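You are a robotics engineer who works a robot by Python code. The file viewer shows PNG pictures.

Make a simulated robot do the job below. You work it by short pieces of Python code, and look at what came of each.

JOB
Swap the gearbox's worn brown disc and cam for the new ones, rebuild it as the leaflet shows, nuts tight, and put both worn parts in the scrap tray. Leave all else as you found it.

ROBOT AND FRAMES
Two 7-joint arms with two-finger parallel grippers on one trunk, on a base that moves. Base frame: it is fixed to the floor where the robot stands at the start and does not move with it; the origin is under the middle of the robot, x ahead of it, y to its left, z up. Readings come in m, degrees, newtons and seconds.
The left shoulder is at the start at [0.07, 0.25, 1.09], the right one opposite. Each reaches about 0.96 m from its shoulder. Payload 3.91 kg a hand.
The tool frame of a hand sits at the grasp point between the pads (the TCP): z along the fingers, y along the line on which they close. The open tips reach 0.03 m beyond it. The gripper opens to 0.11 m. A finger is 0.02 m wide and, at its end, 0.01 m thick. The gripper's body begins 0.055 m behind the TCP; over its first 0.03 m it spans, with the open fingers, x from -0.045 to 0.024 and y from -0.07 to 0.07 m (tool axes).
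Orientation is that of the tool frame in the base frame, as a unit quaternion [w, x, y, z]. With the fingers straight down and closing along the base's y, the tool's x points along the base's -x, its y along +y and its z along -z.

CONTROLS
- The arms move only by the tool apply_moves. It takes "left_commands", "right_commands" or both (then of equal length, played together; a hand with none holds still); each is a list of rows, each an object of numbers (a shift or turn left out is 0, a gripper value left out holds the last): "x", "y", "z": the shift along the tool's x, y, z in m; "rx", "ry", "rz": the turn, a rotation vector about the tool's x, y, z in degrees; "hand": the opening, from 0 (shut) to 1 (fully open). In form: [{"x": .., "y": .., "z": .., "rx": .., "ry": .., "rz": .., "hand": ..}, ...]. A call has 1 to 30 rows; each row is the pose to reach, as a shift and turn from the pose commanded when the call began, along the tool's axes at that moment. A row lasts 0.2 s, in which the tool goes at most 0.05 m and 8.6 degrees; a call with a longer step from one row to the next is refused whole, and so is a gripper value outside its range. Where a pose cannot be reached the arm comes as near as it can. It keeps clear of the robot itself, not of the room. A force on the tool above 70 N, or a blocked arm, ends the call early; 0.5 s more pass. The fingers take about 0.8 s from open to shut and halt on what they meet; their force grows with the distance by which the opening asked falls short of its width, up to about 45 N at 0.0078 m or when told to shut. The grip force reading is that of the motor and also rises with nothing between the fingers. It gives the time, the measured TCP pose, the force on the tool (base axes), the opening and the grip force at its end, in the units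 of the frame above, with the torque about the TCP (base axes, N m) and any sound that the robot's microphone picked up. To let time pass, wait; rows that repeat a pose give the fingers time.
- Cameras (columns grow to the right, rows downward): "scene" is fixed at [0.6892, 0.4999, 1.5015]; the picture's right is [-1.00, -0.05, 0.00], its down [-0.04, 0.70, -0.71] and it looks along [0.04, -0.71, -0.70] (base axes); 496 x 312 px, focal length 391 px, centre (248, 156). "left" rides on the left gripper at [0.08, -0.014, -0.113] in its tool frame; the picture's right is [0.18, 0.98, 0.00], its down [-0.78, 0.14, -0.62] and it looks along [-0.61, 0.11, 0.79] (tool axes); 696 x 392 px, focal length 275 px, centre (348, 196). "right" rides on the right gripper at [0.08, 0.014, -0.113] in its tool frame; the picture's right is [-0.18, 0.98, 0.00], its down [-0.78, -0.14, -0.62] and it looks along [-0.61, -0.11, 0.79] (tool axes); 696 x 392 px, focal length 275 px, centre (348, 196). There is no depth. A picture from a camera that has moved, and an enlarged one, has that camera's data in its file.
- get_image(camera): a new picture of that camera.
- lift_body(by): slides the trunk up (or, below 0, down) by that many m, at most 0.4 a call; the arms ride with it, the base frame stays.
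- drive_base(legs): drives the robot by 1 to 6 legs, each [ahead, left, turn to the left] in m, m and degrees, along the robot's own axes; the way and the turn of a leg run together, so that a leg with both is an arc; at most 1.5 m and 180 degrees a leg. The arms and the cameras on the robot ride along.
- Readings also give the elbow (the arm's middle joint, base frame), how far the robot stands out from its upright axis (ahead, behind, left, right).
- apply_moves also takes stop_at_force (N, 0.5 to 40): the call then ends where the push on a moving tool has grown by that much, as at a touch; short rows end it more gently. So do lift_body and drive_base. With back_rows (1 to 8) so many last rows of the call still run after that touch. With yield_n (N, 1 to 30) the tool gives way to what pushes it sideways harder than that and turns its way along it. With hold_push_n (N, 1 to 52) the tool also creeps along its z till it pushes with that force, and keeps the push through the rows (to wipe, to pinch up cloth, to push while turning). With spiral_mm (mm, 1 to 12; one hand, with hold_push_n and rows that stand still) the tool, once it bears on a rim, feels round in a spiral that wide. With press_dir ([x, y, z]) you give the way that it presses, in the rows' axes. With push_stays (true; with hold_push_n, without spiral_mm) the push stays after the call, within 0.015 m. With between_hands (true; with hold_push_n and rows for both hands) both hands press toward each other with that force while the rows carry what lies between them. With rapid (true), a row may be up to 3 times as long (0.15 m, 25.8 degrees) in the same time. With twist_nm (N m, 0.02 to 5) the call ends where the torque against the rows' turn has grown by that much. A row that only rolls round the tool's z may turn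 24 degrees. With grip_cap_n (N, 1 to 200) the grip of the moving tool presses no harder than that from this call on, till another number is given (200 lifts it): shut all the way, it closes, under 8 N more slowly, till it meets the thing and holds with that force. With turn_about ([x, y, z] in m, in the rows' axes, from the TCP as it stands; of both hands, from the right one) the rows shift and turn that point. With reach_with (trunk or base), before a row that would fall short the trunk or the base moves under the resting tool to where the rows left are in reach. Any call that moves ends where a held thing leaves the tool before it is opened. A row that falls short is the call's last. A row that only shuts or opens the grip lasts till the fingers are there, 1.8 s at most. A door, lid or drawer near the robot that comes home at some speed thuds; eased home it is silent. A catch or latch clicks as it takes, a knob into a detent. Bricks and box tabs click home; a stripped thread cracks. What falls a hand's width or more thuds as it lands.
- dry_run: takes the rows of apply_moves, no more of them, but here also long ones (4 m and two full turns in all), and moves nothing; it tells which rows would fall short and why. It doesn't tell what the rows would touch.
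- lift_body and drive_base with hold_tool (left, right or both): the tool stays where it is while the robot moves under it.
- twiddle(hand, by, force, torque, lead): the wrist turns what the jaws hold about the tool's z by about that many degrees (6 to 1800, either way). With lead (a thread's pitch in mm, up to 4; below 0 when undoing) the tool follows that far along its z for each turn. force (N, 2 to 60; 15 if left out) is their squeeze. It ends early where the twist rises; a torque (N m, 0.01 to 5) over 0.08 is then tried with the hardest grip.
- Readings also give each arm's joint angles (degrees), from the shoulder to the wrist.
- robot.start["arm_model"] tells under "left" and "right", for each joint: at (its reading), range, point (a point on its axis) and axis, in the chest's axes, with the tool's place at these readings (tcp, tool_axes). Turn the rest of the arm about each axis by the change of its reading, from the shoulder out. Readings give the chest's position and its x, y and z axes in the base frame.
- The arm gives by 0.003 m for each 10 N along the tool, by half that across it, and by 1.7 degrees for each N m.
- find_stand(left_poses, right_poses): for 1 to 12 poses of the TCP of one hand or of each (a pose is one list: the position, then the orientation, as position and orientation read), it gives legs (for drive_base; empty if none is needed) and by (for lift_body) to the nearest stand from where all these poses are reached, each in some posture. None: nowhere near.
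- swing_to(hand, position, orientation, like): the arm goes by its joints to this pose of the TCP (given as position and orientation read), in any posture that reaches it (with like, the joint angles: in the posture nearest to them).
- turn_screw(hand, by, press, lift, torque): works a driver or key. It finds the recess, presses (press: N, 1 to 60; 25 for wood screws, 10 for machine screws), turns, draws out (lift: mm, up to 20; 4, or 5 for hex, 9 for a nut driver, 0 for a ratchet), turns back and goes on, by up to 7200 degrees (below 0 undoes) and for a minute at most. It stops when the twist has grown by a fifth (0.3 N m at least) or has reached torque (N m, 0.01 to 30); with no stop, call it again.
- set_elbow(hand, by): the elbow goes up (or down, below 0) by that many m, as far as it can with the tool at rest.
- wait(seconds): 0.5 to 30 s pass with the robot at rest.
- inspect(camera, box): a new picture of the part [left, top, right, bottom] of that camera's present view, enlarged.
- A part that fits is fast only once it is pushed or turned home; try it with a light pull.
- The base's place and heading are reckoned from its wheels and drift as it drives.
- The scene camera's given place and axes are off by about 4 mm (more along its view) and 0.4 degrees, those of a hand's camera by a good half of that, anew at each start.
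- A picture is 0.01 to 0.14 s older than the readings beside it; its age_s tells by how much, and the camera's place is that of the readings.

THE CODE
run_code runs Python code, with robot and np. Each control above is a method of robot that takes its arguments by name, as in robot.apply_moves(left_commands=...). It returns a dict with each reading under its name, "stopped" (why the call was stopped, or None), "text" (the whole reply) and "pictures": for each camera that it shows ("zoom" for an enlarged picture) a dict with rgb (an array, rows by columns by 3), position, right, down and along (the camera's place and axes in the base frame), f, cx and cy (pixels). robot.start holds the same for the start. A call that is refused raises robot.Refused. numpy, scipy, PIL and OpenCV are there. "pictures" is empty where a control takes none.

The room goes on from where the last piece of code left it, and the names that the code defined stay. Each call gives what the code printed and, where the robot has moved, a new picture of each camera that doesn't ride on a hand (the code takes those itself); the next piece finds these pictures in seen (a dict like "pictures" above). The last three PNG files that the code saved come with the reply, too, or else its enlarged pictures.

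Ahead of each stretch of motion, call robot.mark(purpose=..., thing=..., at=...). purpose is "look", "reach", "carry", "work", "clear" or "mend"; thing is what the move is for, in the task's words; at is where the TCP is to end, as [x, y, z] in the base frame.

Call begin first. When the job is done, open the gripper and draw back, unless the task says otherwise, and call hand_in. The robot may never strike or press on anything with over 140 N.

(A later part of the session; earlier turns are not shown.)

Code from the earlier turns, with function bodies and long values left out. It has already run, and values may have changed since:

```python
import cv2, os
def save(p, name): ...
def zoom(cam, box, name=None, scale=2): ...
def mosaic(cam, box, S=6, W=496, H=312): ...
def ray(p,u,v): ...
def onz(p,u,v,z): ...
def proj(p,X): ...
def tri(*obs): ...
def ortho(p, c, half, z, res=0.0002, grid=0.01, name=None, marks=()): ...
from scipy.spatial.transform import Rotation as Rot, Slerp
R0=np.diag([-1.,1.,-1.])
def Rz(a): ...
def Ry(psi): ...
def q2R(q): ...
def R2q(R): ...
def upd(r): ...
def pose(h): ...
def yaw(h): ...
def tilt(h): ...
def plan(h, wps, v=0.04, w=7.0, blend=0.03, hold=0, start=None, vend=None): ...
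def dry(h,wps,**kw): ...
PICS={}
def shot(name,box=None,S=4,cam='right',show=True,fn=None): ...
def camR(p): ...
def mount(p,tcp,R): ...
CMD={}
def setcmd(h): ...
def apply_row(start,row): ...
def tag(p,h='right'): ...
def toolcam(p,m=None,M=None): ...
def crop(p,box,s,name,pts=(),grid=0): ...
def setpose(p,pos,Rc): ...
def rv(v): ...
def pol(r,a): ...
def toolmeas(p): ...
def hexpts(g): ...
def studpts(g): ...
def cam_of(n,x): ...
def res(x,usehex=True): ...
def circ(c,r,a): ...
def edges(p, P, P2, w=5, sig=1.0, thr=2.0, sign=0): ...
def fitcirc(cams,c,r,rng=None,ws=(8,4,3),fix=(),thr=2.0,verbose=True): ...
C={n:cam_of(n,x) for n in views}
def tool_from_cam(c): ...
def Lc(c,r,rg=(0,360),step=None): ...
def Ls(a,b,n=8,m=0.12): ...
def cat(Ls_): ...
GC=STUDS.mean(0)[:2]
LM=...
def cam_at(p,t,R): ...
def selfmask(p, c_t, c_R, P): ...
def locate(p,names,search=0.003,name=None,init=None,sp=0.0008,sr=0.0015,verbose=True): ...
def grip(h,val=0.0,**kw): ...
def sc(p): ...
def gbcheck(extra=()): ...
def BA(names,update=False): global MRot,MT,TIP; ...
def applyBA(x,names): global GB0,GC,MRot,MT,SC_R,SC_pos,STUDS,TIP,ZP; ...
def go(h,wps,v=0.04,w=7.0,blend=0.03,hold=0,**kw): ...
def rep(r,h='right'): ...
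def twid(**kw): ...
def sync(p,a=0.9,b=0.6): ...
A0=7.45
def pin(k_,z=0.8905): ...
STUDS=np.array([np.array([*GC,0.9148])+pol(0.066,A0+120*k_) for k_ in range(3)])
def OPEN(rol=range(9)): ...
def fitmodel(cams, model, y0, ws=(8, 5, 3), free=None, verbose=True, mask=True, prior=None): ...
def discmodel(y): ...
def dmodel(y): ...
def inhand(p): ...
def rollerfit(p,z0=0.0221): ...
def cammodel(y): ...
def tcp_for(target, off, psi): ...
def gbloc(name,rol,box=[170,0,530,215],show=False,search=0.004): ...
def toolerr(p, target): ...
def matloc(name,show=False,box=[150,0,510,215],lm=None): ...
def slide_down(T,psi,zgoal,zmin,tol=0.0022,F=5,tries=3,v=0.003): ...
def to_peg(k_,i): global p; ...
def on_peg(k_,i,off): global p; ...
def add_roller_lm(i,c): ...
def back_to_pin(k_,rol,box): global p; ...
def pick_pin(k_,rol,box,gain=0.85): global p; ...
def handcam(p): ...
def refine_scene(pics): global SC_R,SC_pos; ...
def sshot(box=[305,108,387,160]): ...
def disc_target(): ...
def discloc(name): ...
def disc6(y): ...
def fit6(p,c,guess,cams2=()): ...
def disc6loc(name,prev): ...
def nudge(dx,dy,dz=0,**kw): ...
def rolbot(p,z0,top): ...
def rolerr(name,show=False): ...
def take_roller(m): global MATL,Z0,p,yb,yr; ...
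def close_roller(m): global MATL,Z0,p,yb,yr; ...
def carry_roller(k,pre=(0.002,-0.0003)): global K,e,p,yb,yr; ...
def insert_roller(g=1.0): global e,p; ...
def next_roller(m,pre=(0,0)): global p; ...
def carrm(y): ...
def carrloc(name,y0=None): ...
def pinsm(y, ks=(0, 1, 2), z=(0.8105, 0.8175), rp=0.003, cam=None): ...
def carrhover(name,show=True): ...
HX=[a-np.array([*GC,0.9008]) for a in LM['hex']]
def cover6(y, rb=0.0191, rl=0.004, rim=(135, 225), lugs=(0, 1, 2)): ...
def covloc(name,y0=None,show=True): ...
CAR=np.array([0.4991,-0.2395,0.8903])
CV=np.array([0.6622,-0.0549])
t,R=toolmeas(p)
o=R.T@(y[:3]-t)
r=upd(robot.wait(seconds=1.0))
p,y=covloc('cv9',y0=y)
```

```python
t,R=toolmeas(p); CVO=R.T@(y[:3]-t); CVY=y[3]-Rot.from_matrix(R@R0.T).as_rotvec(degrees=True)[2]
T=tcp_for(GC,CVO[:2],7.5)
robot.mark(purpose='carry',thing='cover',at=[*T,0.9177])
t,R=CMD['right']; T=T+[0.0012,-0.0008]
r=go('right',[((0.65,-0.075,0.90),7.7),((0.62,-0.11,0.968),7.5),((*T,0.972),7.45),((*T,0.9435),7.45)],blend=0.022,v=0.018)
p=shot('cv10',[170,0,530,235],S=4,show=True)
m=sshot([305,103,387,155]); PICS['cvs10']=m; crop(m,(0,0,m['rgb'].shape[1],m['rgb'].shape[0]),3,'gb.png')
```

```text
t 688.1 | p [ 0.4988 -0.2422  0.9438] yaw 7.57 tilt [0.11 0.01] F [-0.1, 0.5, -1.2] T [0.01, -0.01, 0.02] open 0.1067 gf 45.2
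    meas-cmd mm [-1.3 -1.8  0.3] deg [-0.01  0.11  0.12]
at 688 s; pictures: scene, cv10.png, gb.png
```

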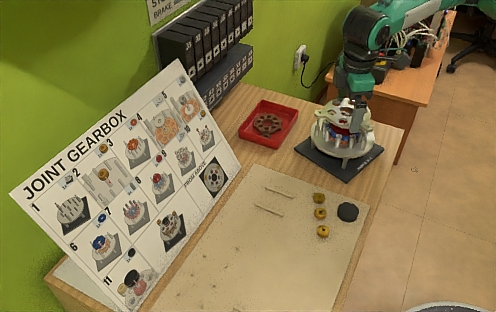

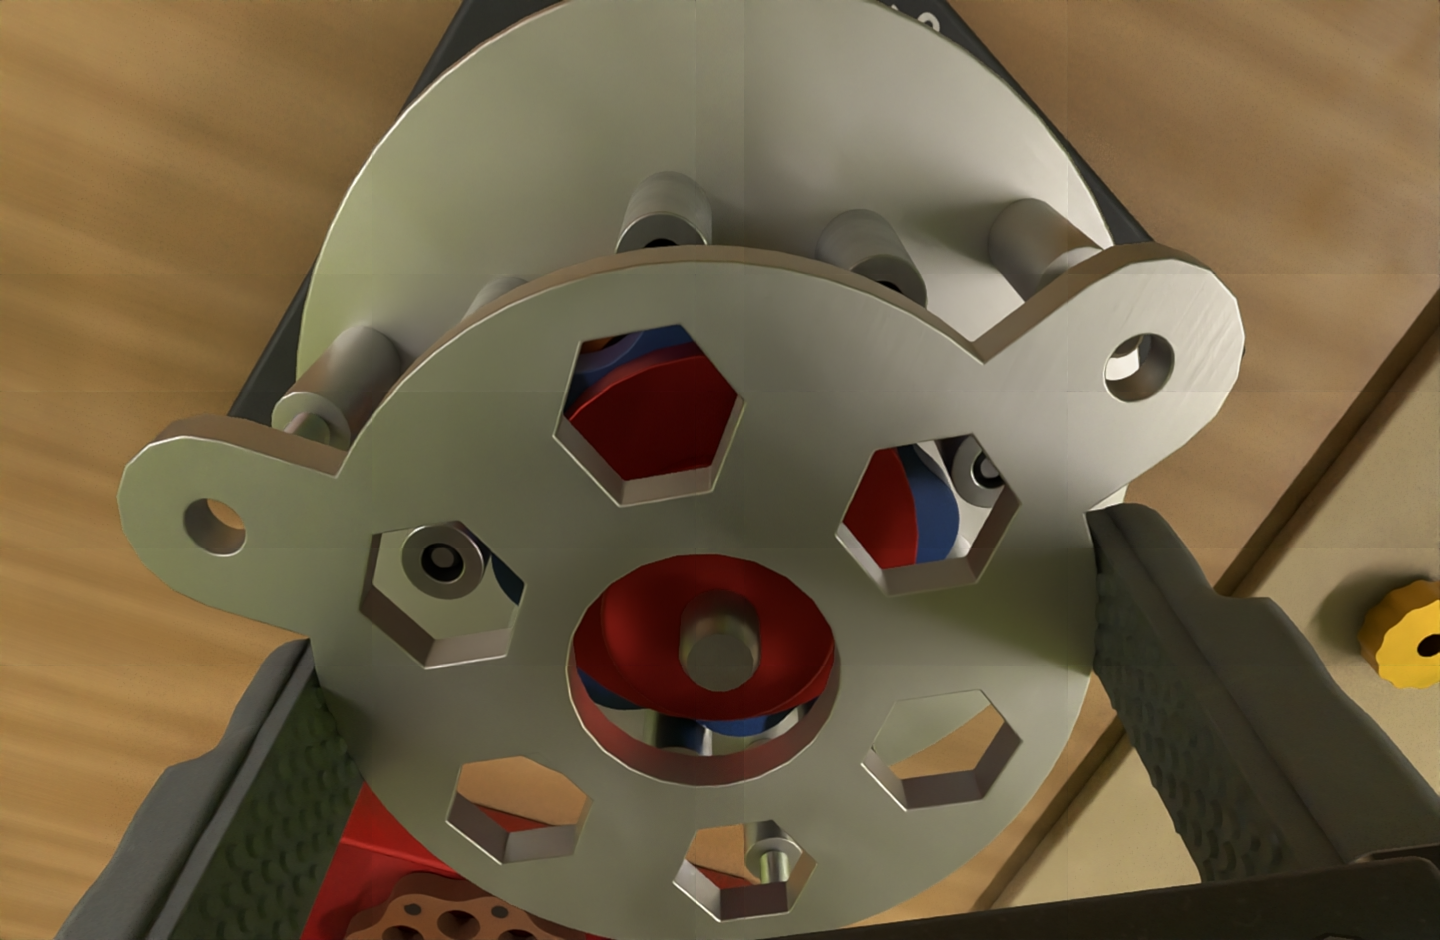

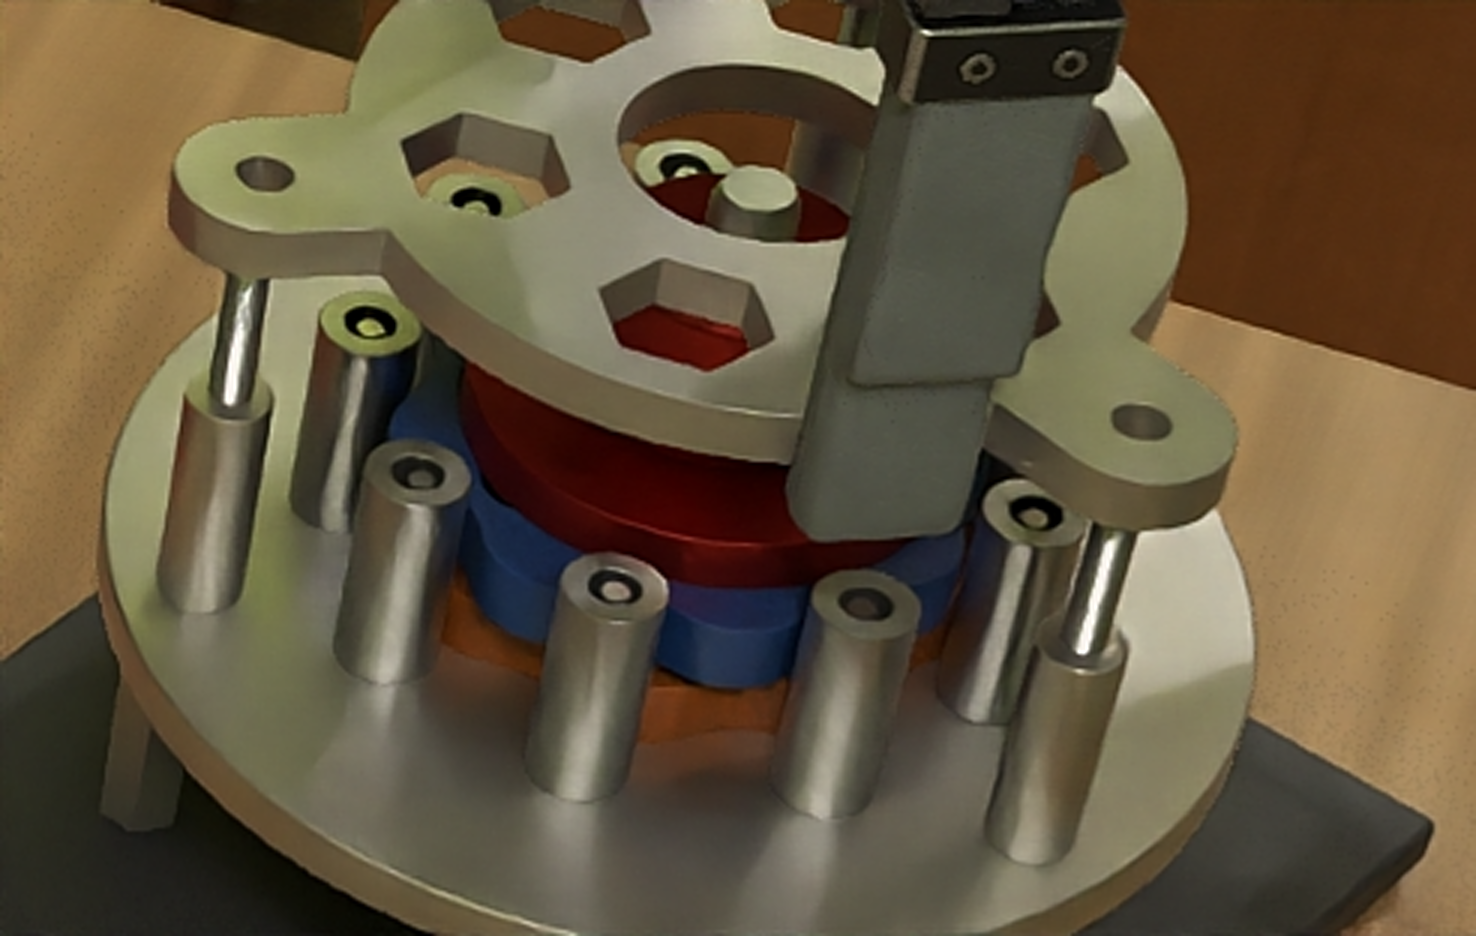

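```python
from matplotlib.path import Path as _P
```

```text
Traceback (most recent call last):
  File "code150", line 1, in <module>
    from matplotlib.path import Path as _P
ModuleNotFoundError: No module named 'matplotlib'
at 688 s; pictures: none, as the robot has not moved
```

```python
H0=HX[0]@Rot.from_euler('z',-A0,degrees=True).as_matrix().T
ang=np.round(np.degrees(np.arctan2(H0[:,1],H0[:,0]))/60).astype(int)%6
HC=[H0[ang==k_,:2].mean(0) for k_ in range(6)]
res=0.0002; N_=900; mk=np.zeros((N_,N_),np.uint8); px=lambda a:np.round(np.array(a)[...,:2]/res+N_/2).astype(np.int32)
cv2.circle(mk,(N_//2,N_//2),int(0.0537/res),1,-1)
for k_ in range(3): cv2.line(mk,(N_//2,N_//2),tuple(int(v) for v in px(pol(0.066,120*k_))),1,int(0.025/res))
cv2.circle(mk,(N_//2,N_//2),int(0.019/res),0,-1)
for k_ in range(6): cv2.fillConvexPoly(mk,cv2.convexHull(px(H0[ang==k_])),0)
mk=cv2.dilate(mk,np.ones((9,9),np.uint8))
def covvis(P,y,o):
    ok=np.ones(len(P),bool); Rz=Rot.from_euler('z',y[3],degrees=True).as_matrix()
    for z in (y[2],y[2]-0.0079):
        s=(z-o[2])/(P[:,2]-o[2]); Q=(o+(P-o)*s[:,None]-y[:3])@Rz; u=np.clip(px(Q),0,N_-1)
        ok&=(mk[u[:,1],u[:,0]]==0)|(s>1)
    return ok
LM['hubtop']=Lc(CAR+[0,0,0.0222],0.0175); LM['flange']=Lc(CAR,0.0328,rg=(90,270))
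def covhover(name,p=None,show=True):
    if p is None: p=shot(name,[170,0,530,235],S=4,show=False)
    t,R=toolmeas(p); c=cam_at(p,t,R); ya=Rot.from_matrix(R@R0.T).as_rotvec(degrees=True)[2]
    y=fitmodel([c],lambda y:cover6(y,0.019,0.0038,lugs=(1,2)),[*(t+R@CVO),ya+CVY,0,0],ws=(10,5,3),mask=False,verbose=False)
    o=R.T@(y[:3]-t); Rc=R.T@Rot.from_rotvec([y[4],y[5],0],degrees=True).as_matrix()@Rot.from_euler('z',y[3],degrees=True).as_matrix()
    P,P2=cat([LM[n] for n in ['plate','post0','post1','post2','stud0','stud1','stud2','pin2','pin3','pin4','pin5','pin6','rol3','rol4','rol5','stub','hubtop','flange']])
    v=covvis(P,y,np.array(c['position']))
    c=locate(p,[(P[v],P2[v])],search=0.002); t,R=p['loc']; C[name]=c
    cc=t+R@o; Rw=R@Rc
    print('cover in tool',(o*1e3).round(2),'centre err',((cc-[*GC,0.9009])*1e3).round(2),'rot',Rot.from_matrix(Rw).as_rotvec(degrees=True).round(2))
    E=np.array([cc+Rw@(pol(0.066,120*k_)-[0,0,0.0079])-STUDS[k_] for k_ in range(3)])*1e3; print('lug bottoms - stud tops',E.round(2).tolist())
    if show: crop(c,(0,0,c['rgb'].shape[1],c['rgb'].shape[0]),1,name+'.png',proj(c,p['obs'][0]))
    return p,E
p,E=covhover('cv10',PICS['cv10'])
m=PICS['cvs10']; t,R=p['loc']
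ys=fitmodel([m],lambda y:cat([Lc(np.array(y[:3])+pol(0.066,y[3]+120*k_),0.0038,step=10) for k_ in (0,1)]),[*(t+R@CVO),7.5],free=[0,1,3],ws=(6,4,3),mask=False)
print('scene: centre err',((ys[:2]-GC)*1e3).round(2),'angle',ys[3])
```

```text
located [ 0.4985 -0.2418  0.9446] rot [0.03 0.01 7.64] | vs meas mm [-0.88 -0.16 -0.37] vs cmd mm [-1.6  -1.35  1.09] n 195 med 0.47
cover in tool [-0.5  -0.08 16.82] centre err [-0.41 -2.16 26.88] rot [0.27 0.24 7.49]
lug bottoms - stud tops [[-0.45, -2.08, 4.82], [-0.48, -2.15, 5.49], [-0.41, -2.14, 4.92]]
fit [ 0.499  -0.2419  0.9278  7.2344] n 72 med px 0.38
scene: centre err [-0.41 -2.29] angle 7.234401547737232
at 688 s; pictures: cv10.png
```

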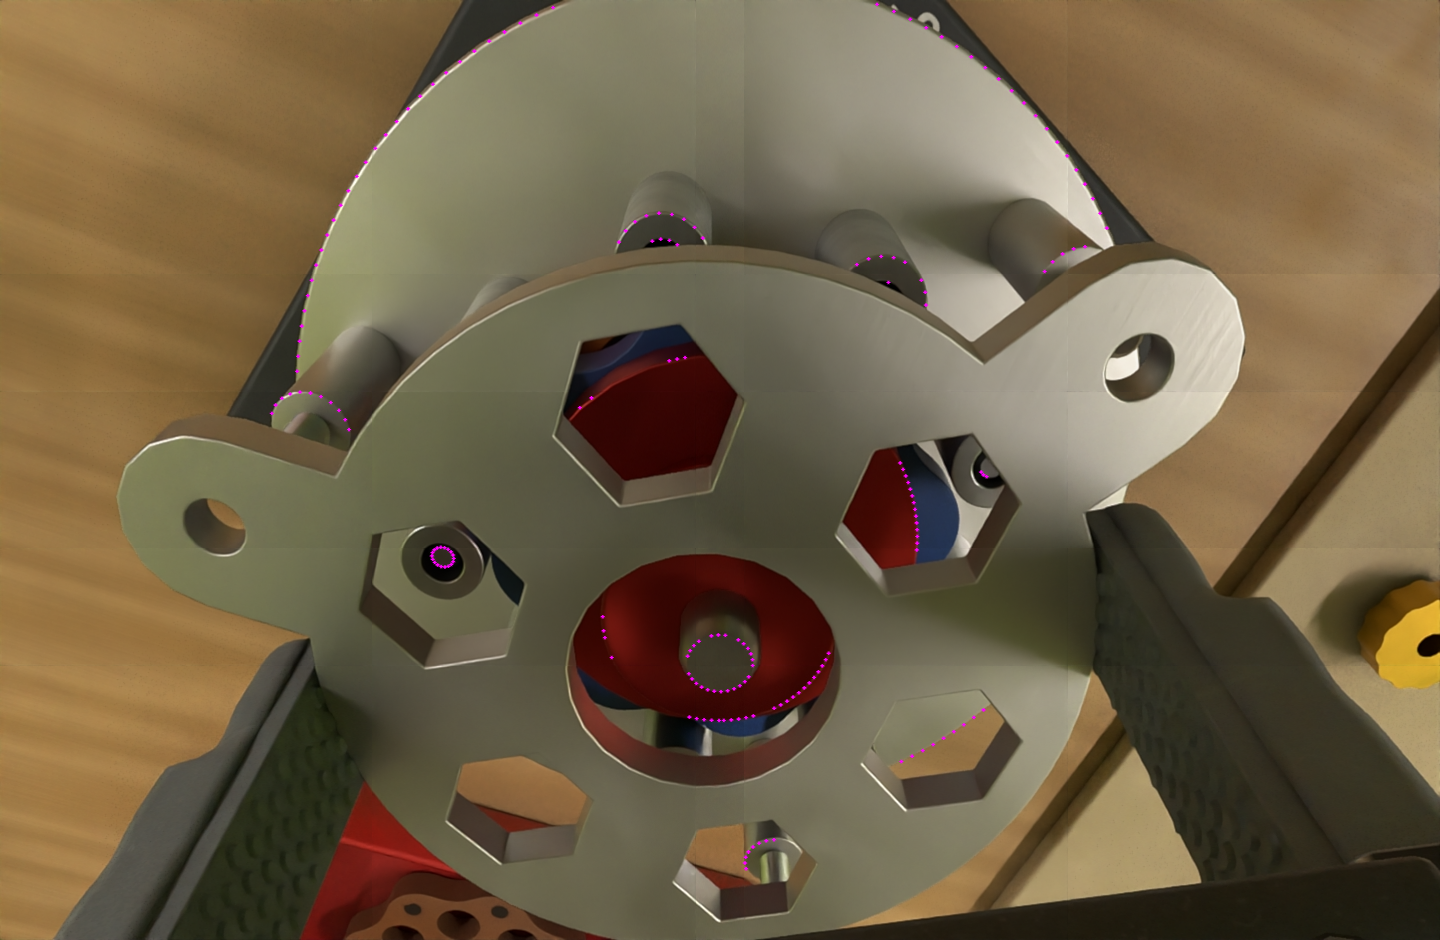

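```python
nudge(0.4,1.7,-3.2)
p,E=covhover('cv11')
```

```text
t 688.7 | p [ 0.4986 -0.2403  0.9404] yaw 7.57 tilt [0.11 0.01] F [-0.2, 0.0, -1.1] T [-0.01, -0.05, 0.03] open 0.1067 gf 44.7
    meas-cmd mm [-1.9 -1.6  0.1] deg [-0.01  0.11  0.12]
located [ 0.4998 -0.2394  0.9413] rot [0.05 0.05 7.67] | vs meas mm [0.19 0.48 0.85] vs cmd mm [-0.71 -0.63  1.01] n 200 med 0.53
cover in tool [-0.49 -0.07 16.82] centre err [ 0.86  0.26 23.59] rot [0.35 0.32 7.54]
lug bottoms - stud tops [[0.8, 0.41, 1.45], [0.73, 0.24, 2.33], [0.91, 0.27, 1.59]]
at 689 s; pictures: scene, cv11.png
```

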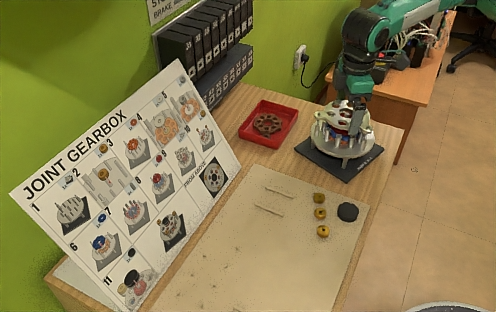

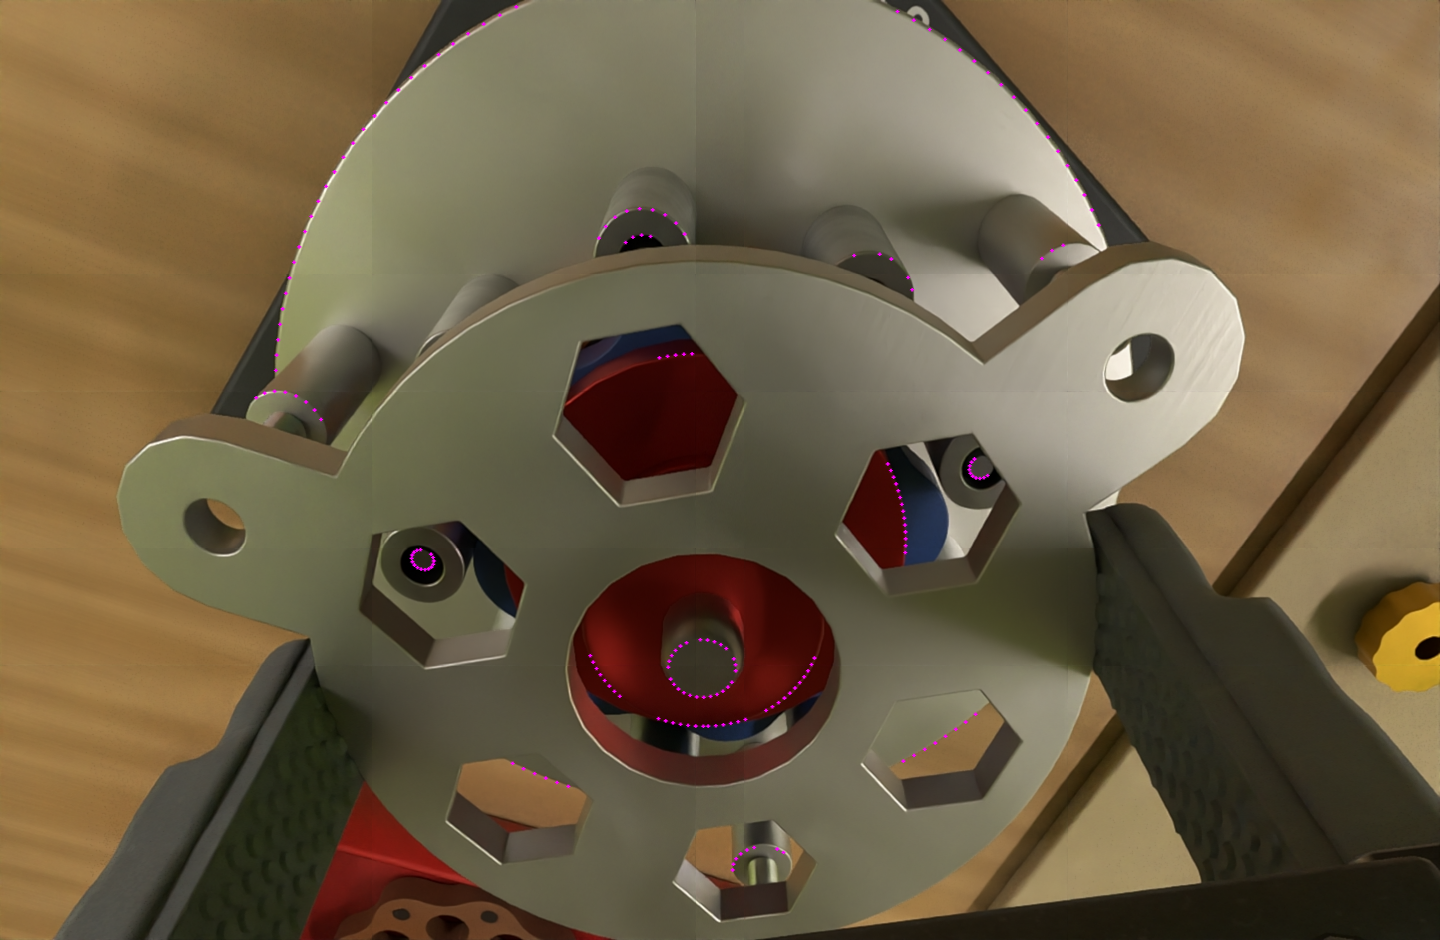

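```python
r=nudge(-0.6,-0.1,-7.0,v=0.003,stop_at_force=3)
p,E=covhover('cv12')
```

```text
t 690.0 | p [ 0.4984 -0.2405  0.9327] yaw 7.57 tilt [0.11 0.12] F [-0.3, -0.5, -2.1] T [0.0, 0.02, -0.01] open 0.1067 gf 45.1
    meas-cmd mm [-1.5 -1.7 -0.6] deg [-0.12  0.11  0.12]
located [ 0.4988 -0.2399  0.9347] rot [-0.    0.07  7.58] | vs meas mm [-0.28  0.61  1.11] vs cmd mm [-1.11 -1.05  1.41] n 192 med 0.47
cover in tool [-0.52 -0.1  16.9 ] centre err [-0.1  -0.29 16.91] rot [0.24 0.27 7.43]
lug bottoms - stud tops [[-0.14, -0.29, -5.18], [-0.12, -0.25, -4.49], [-0.16, -0.25, -5.0]]
at 690 s; pictures: scene, cv12.png
```

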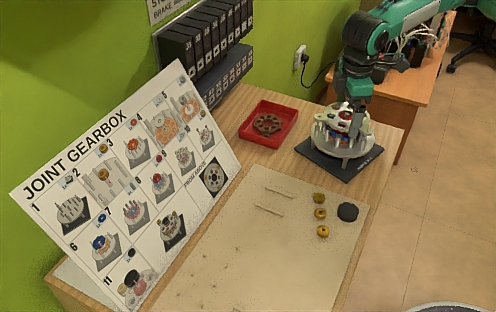

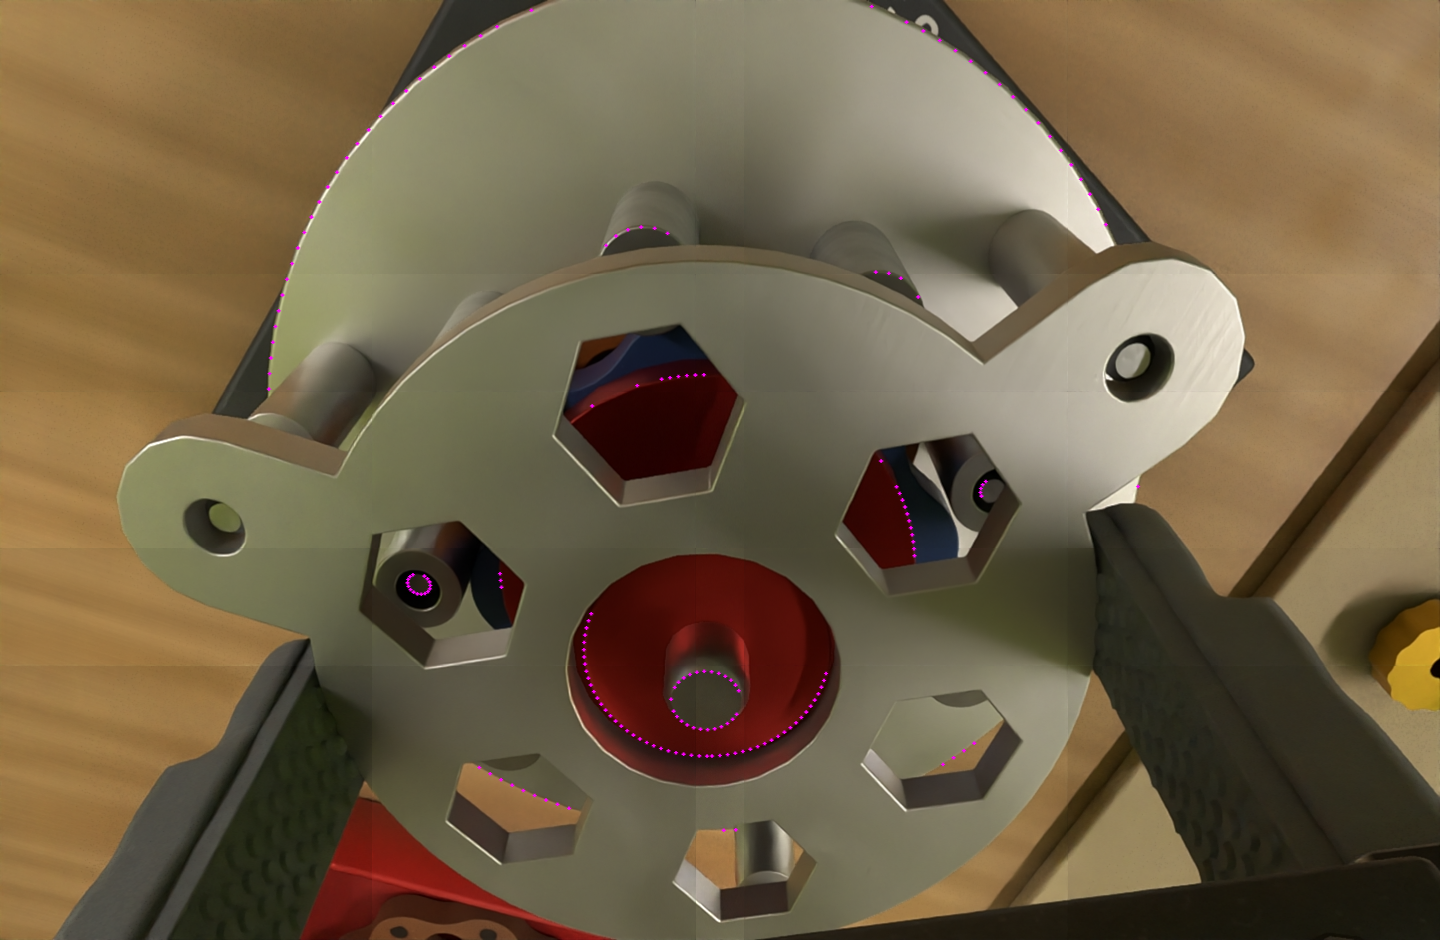

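```python
r=nudge(0.2,0.2,-18.0,v=0.004,stop_at_force=5)
p,E=covhover('cv13')
m=sshot([305,108,387,160]); crop(m,(0,0,m['rgb'].shape[1],m['rgb'].shape[0]),3,'gb.png')
```

```text
t 691.6 | p [ 0.5003 -0.2397  0.9178] yaw 7.57 tilt [0.23 0.02] F [-2.5, -3.2, 2.7] T [0.01, 0.13, 0.02] open 0.1067 gf 45.3
    meas-cmd mm [ 0.2 -1.1  2.5] deg [-0.01  0.23  0.12]
located [ 0.4995 -0.2393  0.9176] rot [0.03 0.08 7.64] | vs meas mm [-1.14  0.02 -0.58] vs cmd mm [-0.53 -0.72  2.28] n 246 med 0.50
cover in tool [-0.51 -0.1  16.89] centre err [ 0.65  0.24 -0.21] rot [0.02 0.18 7.57]
lug bottoms - stud tops [[0.61, 0.38, -22.22], [0.51, 0.16, -21.87], [0.76, 0.19, -21.93]]
at 692 s; pictures: scene, cv13.png, gb.png
```

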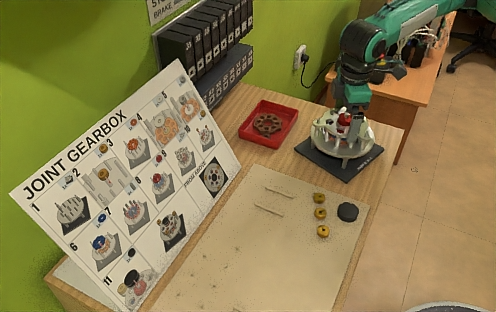

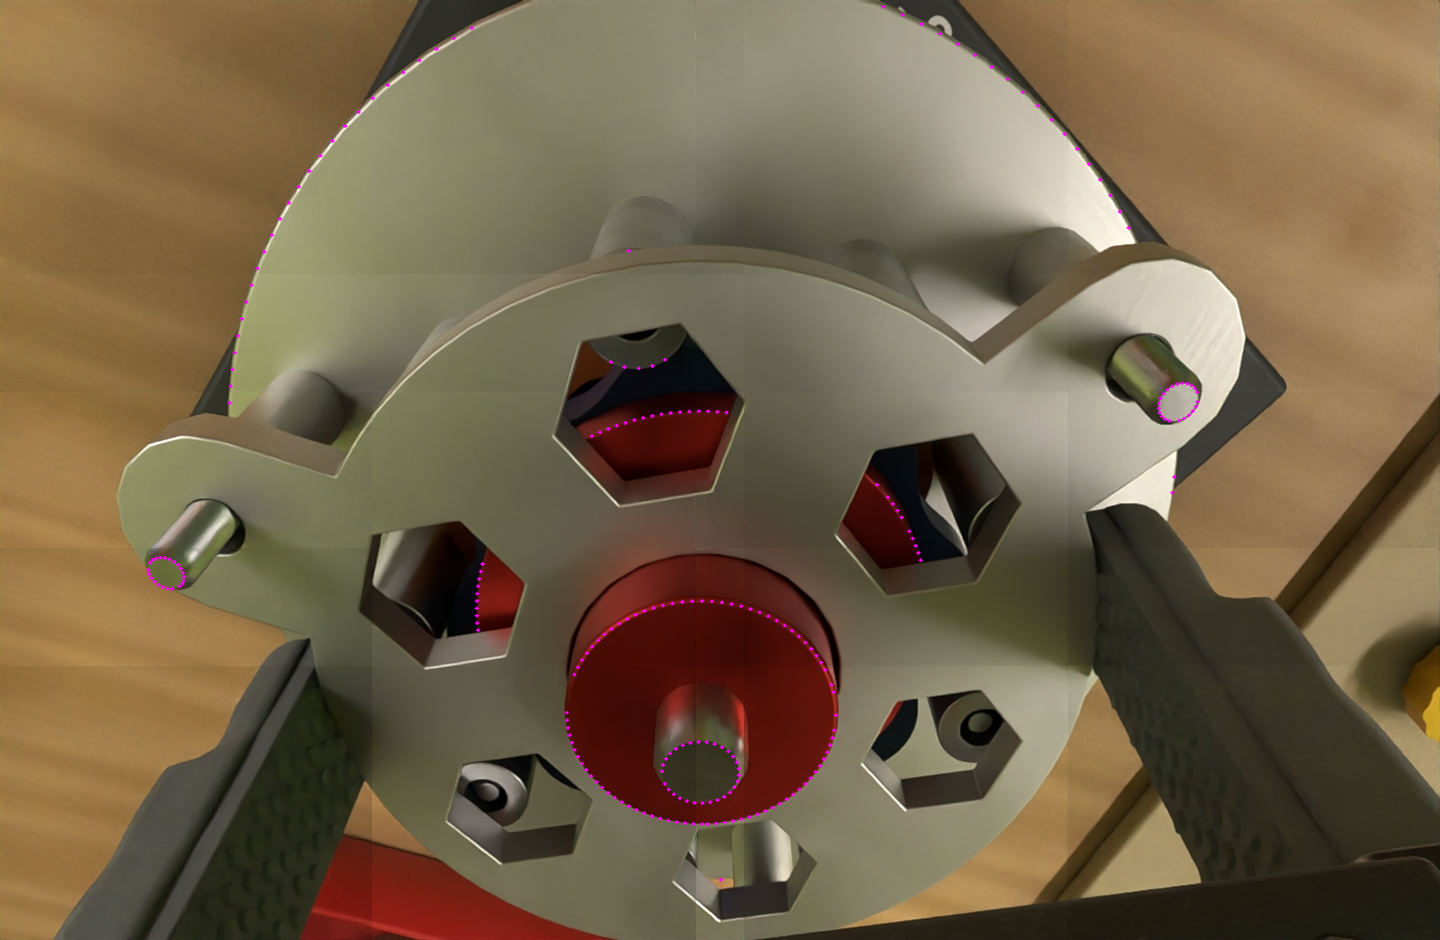

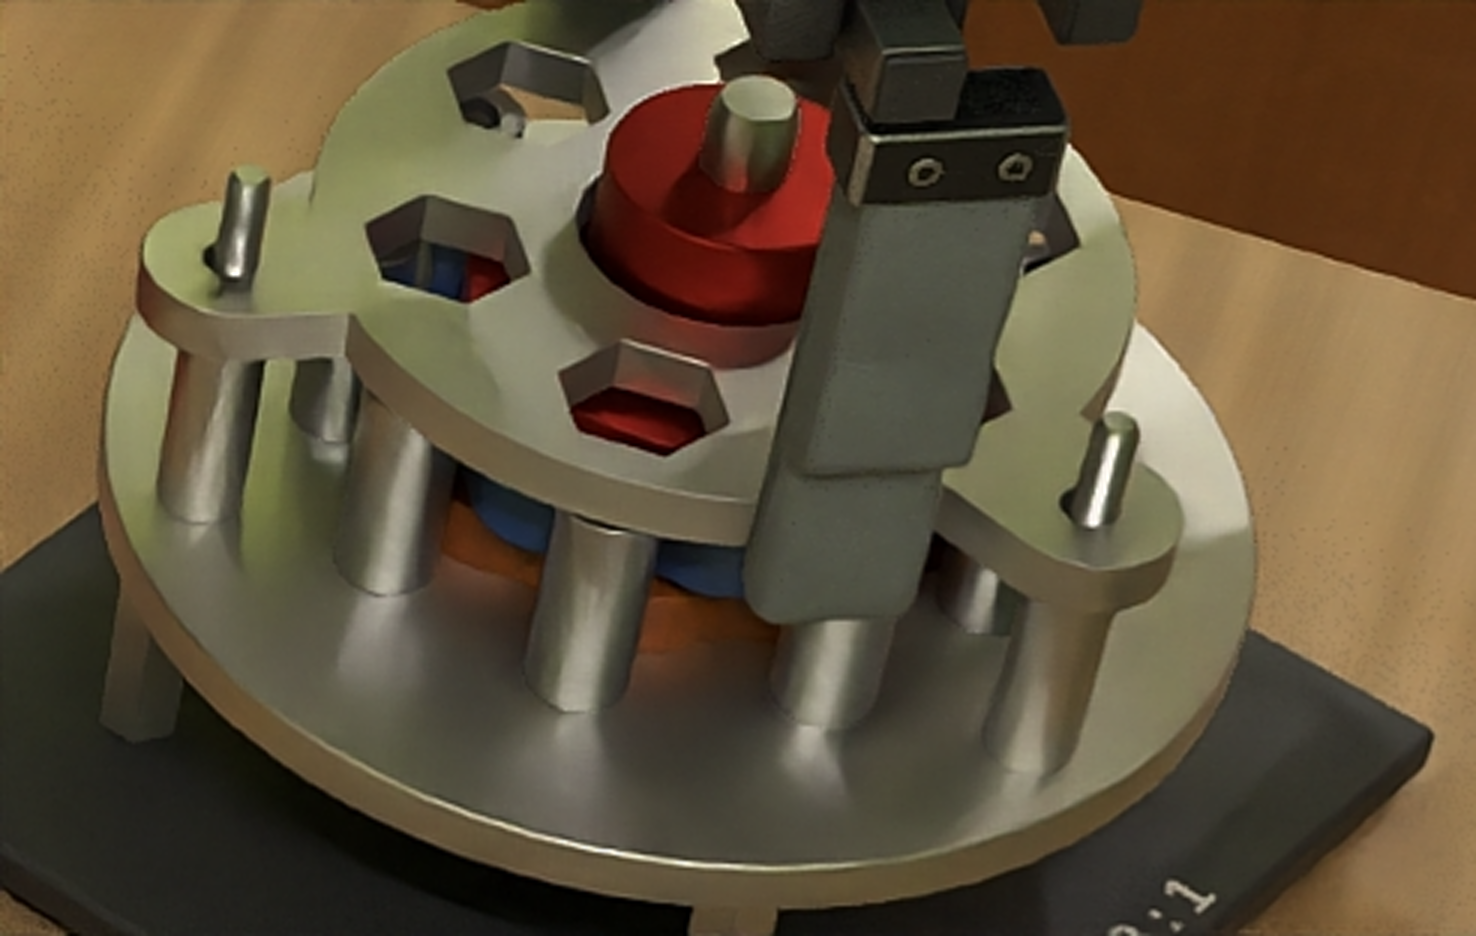

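```python
robot.mark(purpose='clear',thing='cover',at=[*GC,0.97])
t,R=CMD['right']
r=go('right',[(t+np.array([-0.0005,-0.0007,0.0012]),R,0.11)],hold=2)
p=shot('cv14',[170,0,530,235],S=4,show=False); t,R=toolmeas(p); c=cam_at(p,t,R)
y=fitmodel([c],lambda y:cover6(y,0.019,0.0038,lugs=()),[*GC,0.9009,7.5,0,0],ws=(14,8,5,3),mask=False); print('cover in tool',(R.T@(y[:3]-t)*1e3).round(2))
for k_ in ['k1','n1','n2','n3','n4','n5','n6','n7','n8','n9','n10','n11','n12']:
    q=PICS[k_]; print(k_,q['tcp'],round(Rot.from_matrix(q['R']@R0.T).as_rotvec(degrees=True)[2],1),q['open'])
m=sshot([305,188,365,242]); PICS['nuts_s']=m
NM=[]
for g in [(0.5645,-0.0675),(0.565,-0.024),(0.563,0.0215)]:
    NM.append(fitmodel([m],lambda y:Lc(y[:3],0.0033,step=10),[*g,0.823],free=[0,1],ws=(8,5,3),mask=False))
crop(m,(0,0,m['rgb'].shape[1],m['rgb'].shape[0]),3,'nuts.png',proj(m,np.concatenate([Lc(n_,0.0033)[0] for n_ in NM]+[Lc(n_,0.0127)[0] for n_ in NM])))
save(PICS['n4'],'n4.png')
```

```text
t 692.6 | p [ 0.5003 -0.2402  0.9179] yaw 7.57 tilt [0.23 0.02] F [-0.1, 0.5, -0.6] T [0.01, -0.01, 0.03] open 0.1096 gf 0.0
    meas-cmd mm [ 0.7 -0.9  1.4] deg [-0.01  0.23  0.12]
fit [ 0.5007 -0.2398  0.9012  7.5224 -0.07    0.231 ] n 242 med px 0.44
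cover in tool [-0.4   0.1  16.94]
k1 [ 0.5067 -0.0315  0.8385] 0.2 0.0425
n1 [ 0.4602 -0.1899  0.9566] 80.0 0.0398
n2 [ 0.4593 -0.1867  0.9285] 80.0 0.0342
n3 [ 0.46   -0.1866  0.9326] 79.9 0.0382
n4 [ 0.4583 -0.1874  0.9349] -159.7 0.0374
n5 [ 0.4594 -0.187   0.9394] -159.6 0.0235
n6 [ 0.566  -0.2322  0.9497] 40.2 0.0359
n7 [ 0.5648 -0.2309  0.9301] 40.0 0.0332
n8 [ 0.565  -0.2327  0.9368] -170.5 0.0392
n9 [ 0.565  -0.2335  0.9442] -170.5 0.0236
n10 [ 0.4738 -0.3019  0.9487] 0.1 0.036
n11 [ 0.4729 -0.3022  0.9351] -0.2 0.0331
n12 [ 0.474  -0.301   0.9436] 179.7 0.0251
fit [ 0.5639 -0.0655  0.823 ] n 36 med px 0.13
fit [ 0.5653 -0.0231  0.823 ] n 36 med px 0.24
fit [0.5626 0.0232 0.823 ] n 36 med px 0.17
at 693 s; pictures: scene, nuts.png, n4.png
```

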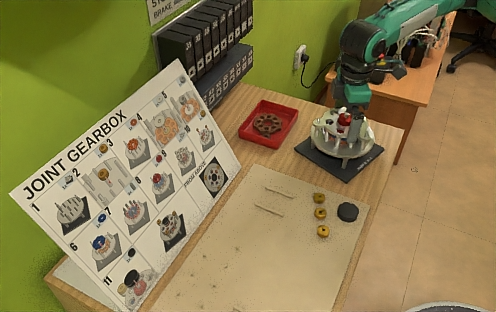

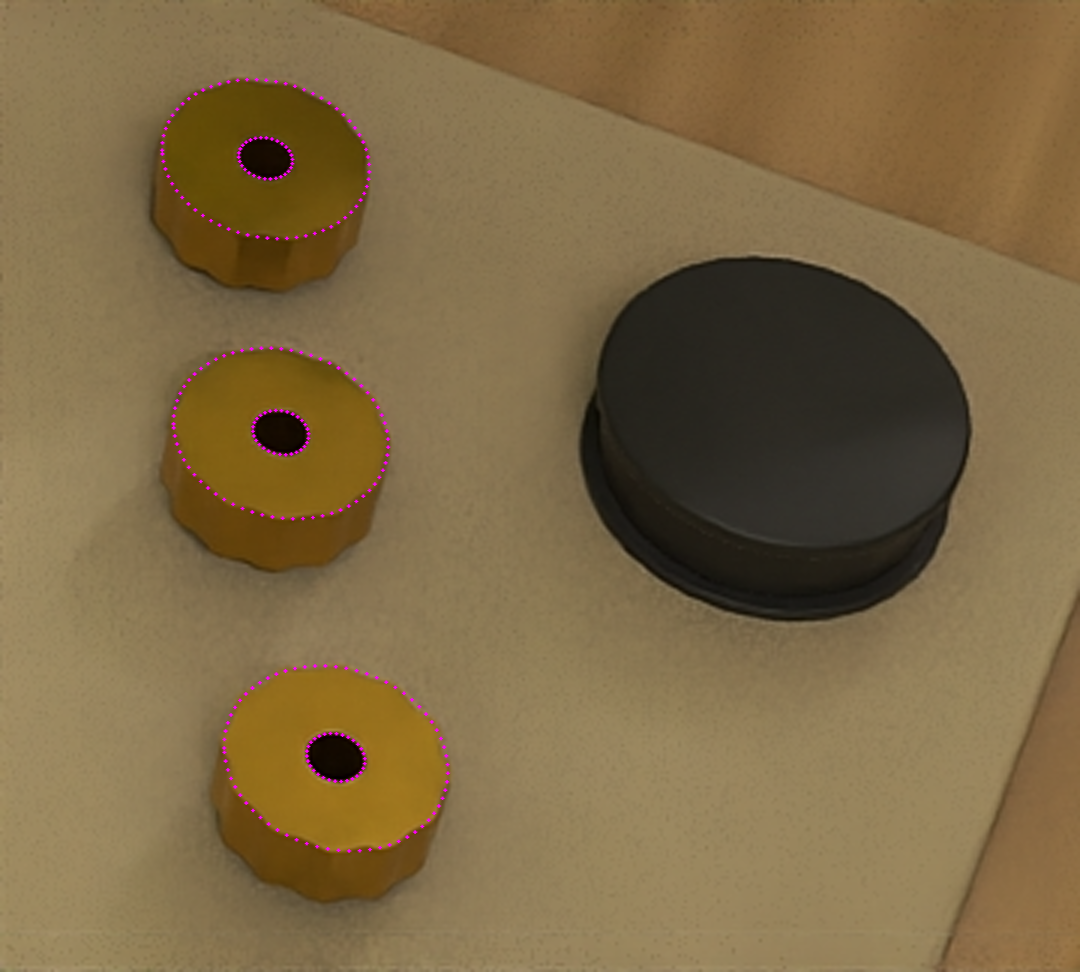

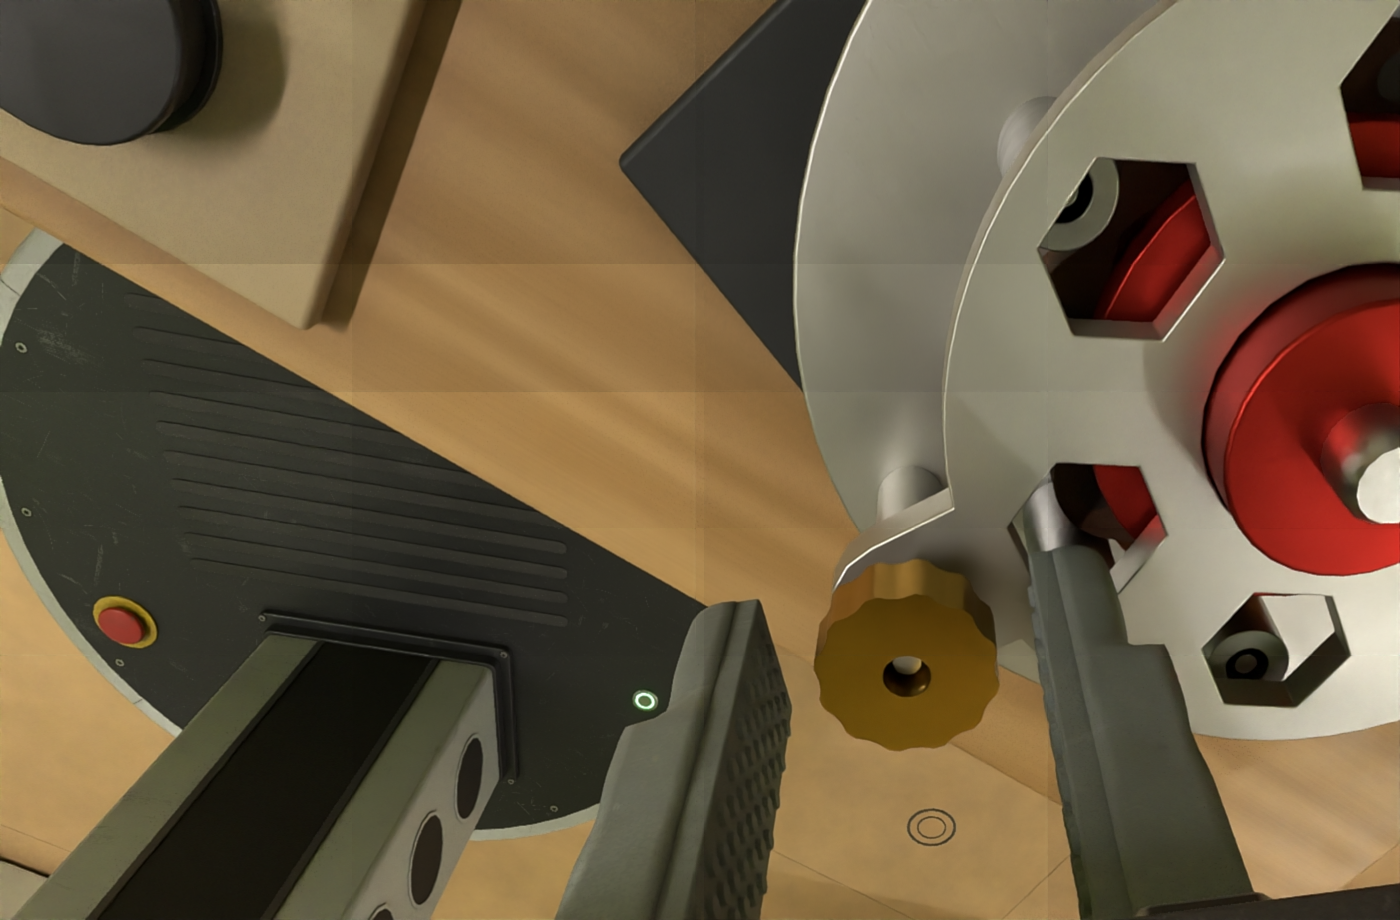

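```python
def nutm(y,prm=None,rg=None): # x,y,z top, phase
    r0,a,b,rh=(y[4:8] if len(y)>4 else NUTP)
    th=np.arange(0,360,3.0)
    def f(th):
        r=r0+a*np.cos(np.radians(12*(th-y[3])))+b*np.cos(np.radians(24*(th-y[3])))
        return np.stack([y[0]+r*np.cos(np.radians(th)),y[1]+r*np.sin(np.radians(th)),np.full_like(th,y[2])],-1)
    return cat([(f(th),f(th+0.3)),Lc(y[:3],rh,step=8)])
def bestfit(cams,model,guesses,free,ws=(8,5,3),mask=True):
    best=None
    for g in guesses:
        try: y=fitmodel(cams,model,g,free=free,ws=ws,verbose=False,mask=mask)
        except Exception as ex: continue
        P,P2=model(y); n_=0
        for c in cams:
            qq,nn,ok=edges(c,P,P2,3); n_+=(np.abs(((proj(c,P)-qq)*nn).sum(1))[ok]<0.7).sum()
        if best is None or n_>best[0]: best=(n_,y)
    return best
RES=[]
for k_,s_ in [('n1',1),('n6',0),('n7',0),('n10',2),('n3',1)]:
    q=PICS[k_]
    if 'loc' not in q: print(k_,'no loc'); continue
    c=cam_at(q,*q['loc'])
    b=bestfit([c],nutm,[[*STUDS[s_],ph,0.0125,0.0004,0,0.0033] for ph in (0,7.5,15,22.5)],[0,1,3,4,5,6,7],ws=(6,4,3))
    print(k_,b[0],((b[1][:3]-STUDS[s_])*1e3).round(2),b[1][3].round(1),(b[1][4:]*1e3).round(2)); RES.append(b[1])
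    u=proj(c,np.array(STUDS[s_])); crop(c,(int(u[0])-150,int(u[1])-150,int(u[0])+150,int(u[1])+150),3,'nf_%s.png'%k_,proj(c,nutm(b[1])[0]))
```

```text
n1 158 [0.2  0.09 0.  ] -8.9 [12.63  0.38  0.01  3.29]
n6 151 [-0.11 -0.09  0.  ] -8.9 [12.56  0.37  0.    3.3 ]
n7 149 [-0.03  0.18  0.  ] -8.9 [12.57  0.39  0.01  3.33]
n10 155 [0.04 0.35 0.  ] -8.7 [12.61  0.37  0.01  3.32]
n3 162 [0.4  0.72 0.  ] 0.8 [12.73  0.38  0.01  3.32]
at 693 s; pictures: nf_n7.png, nf_n10.png, nf_n3.png
```

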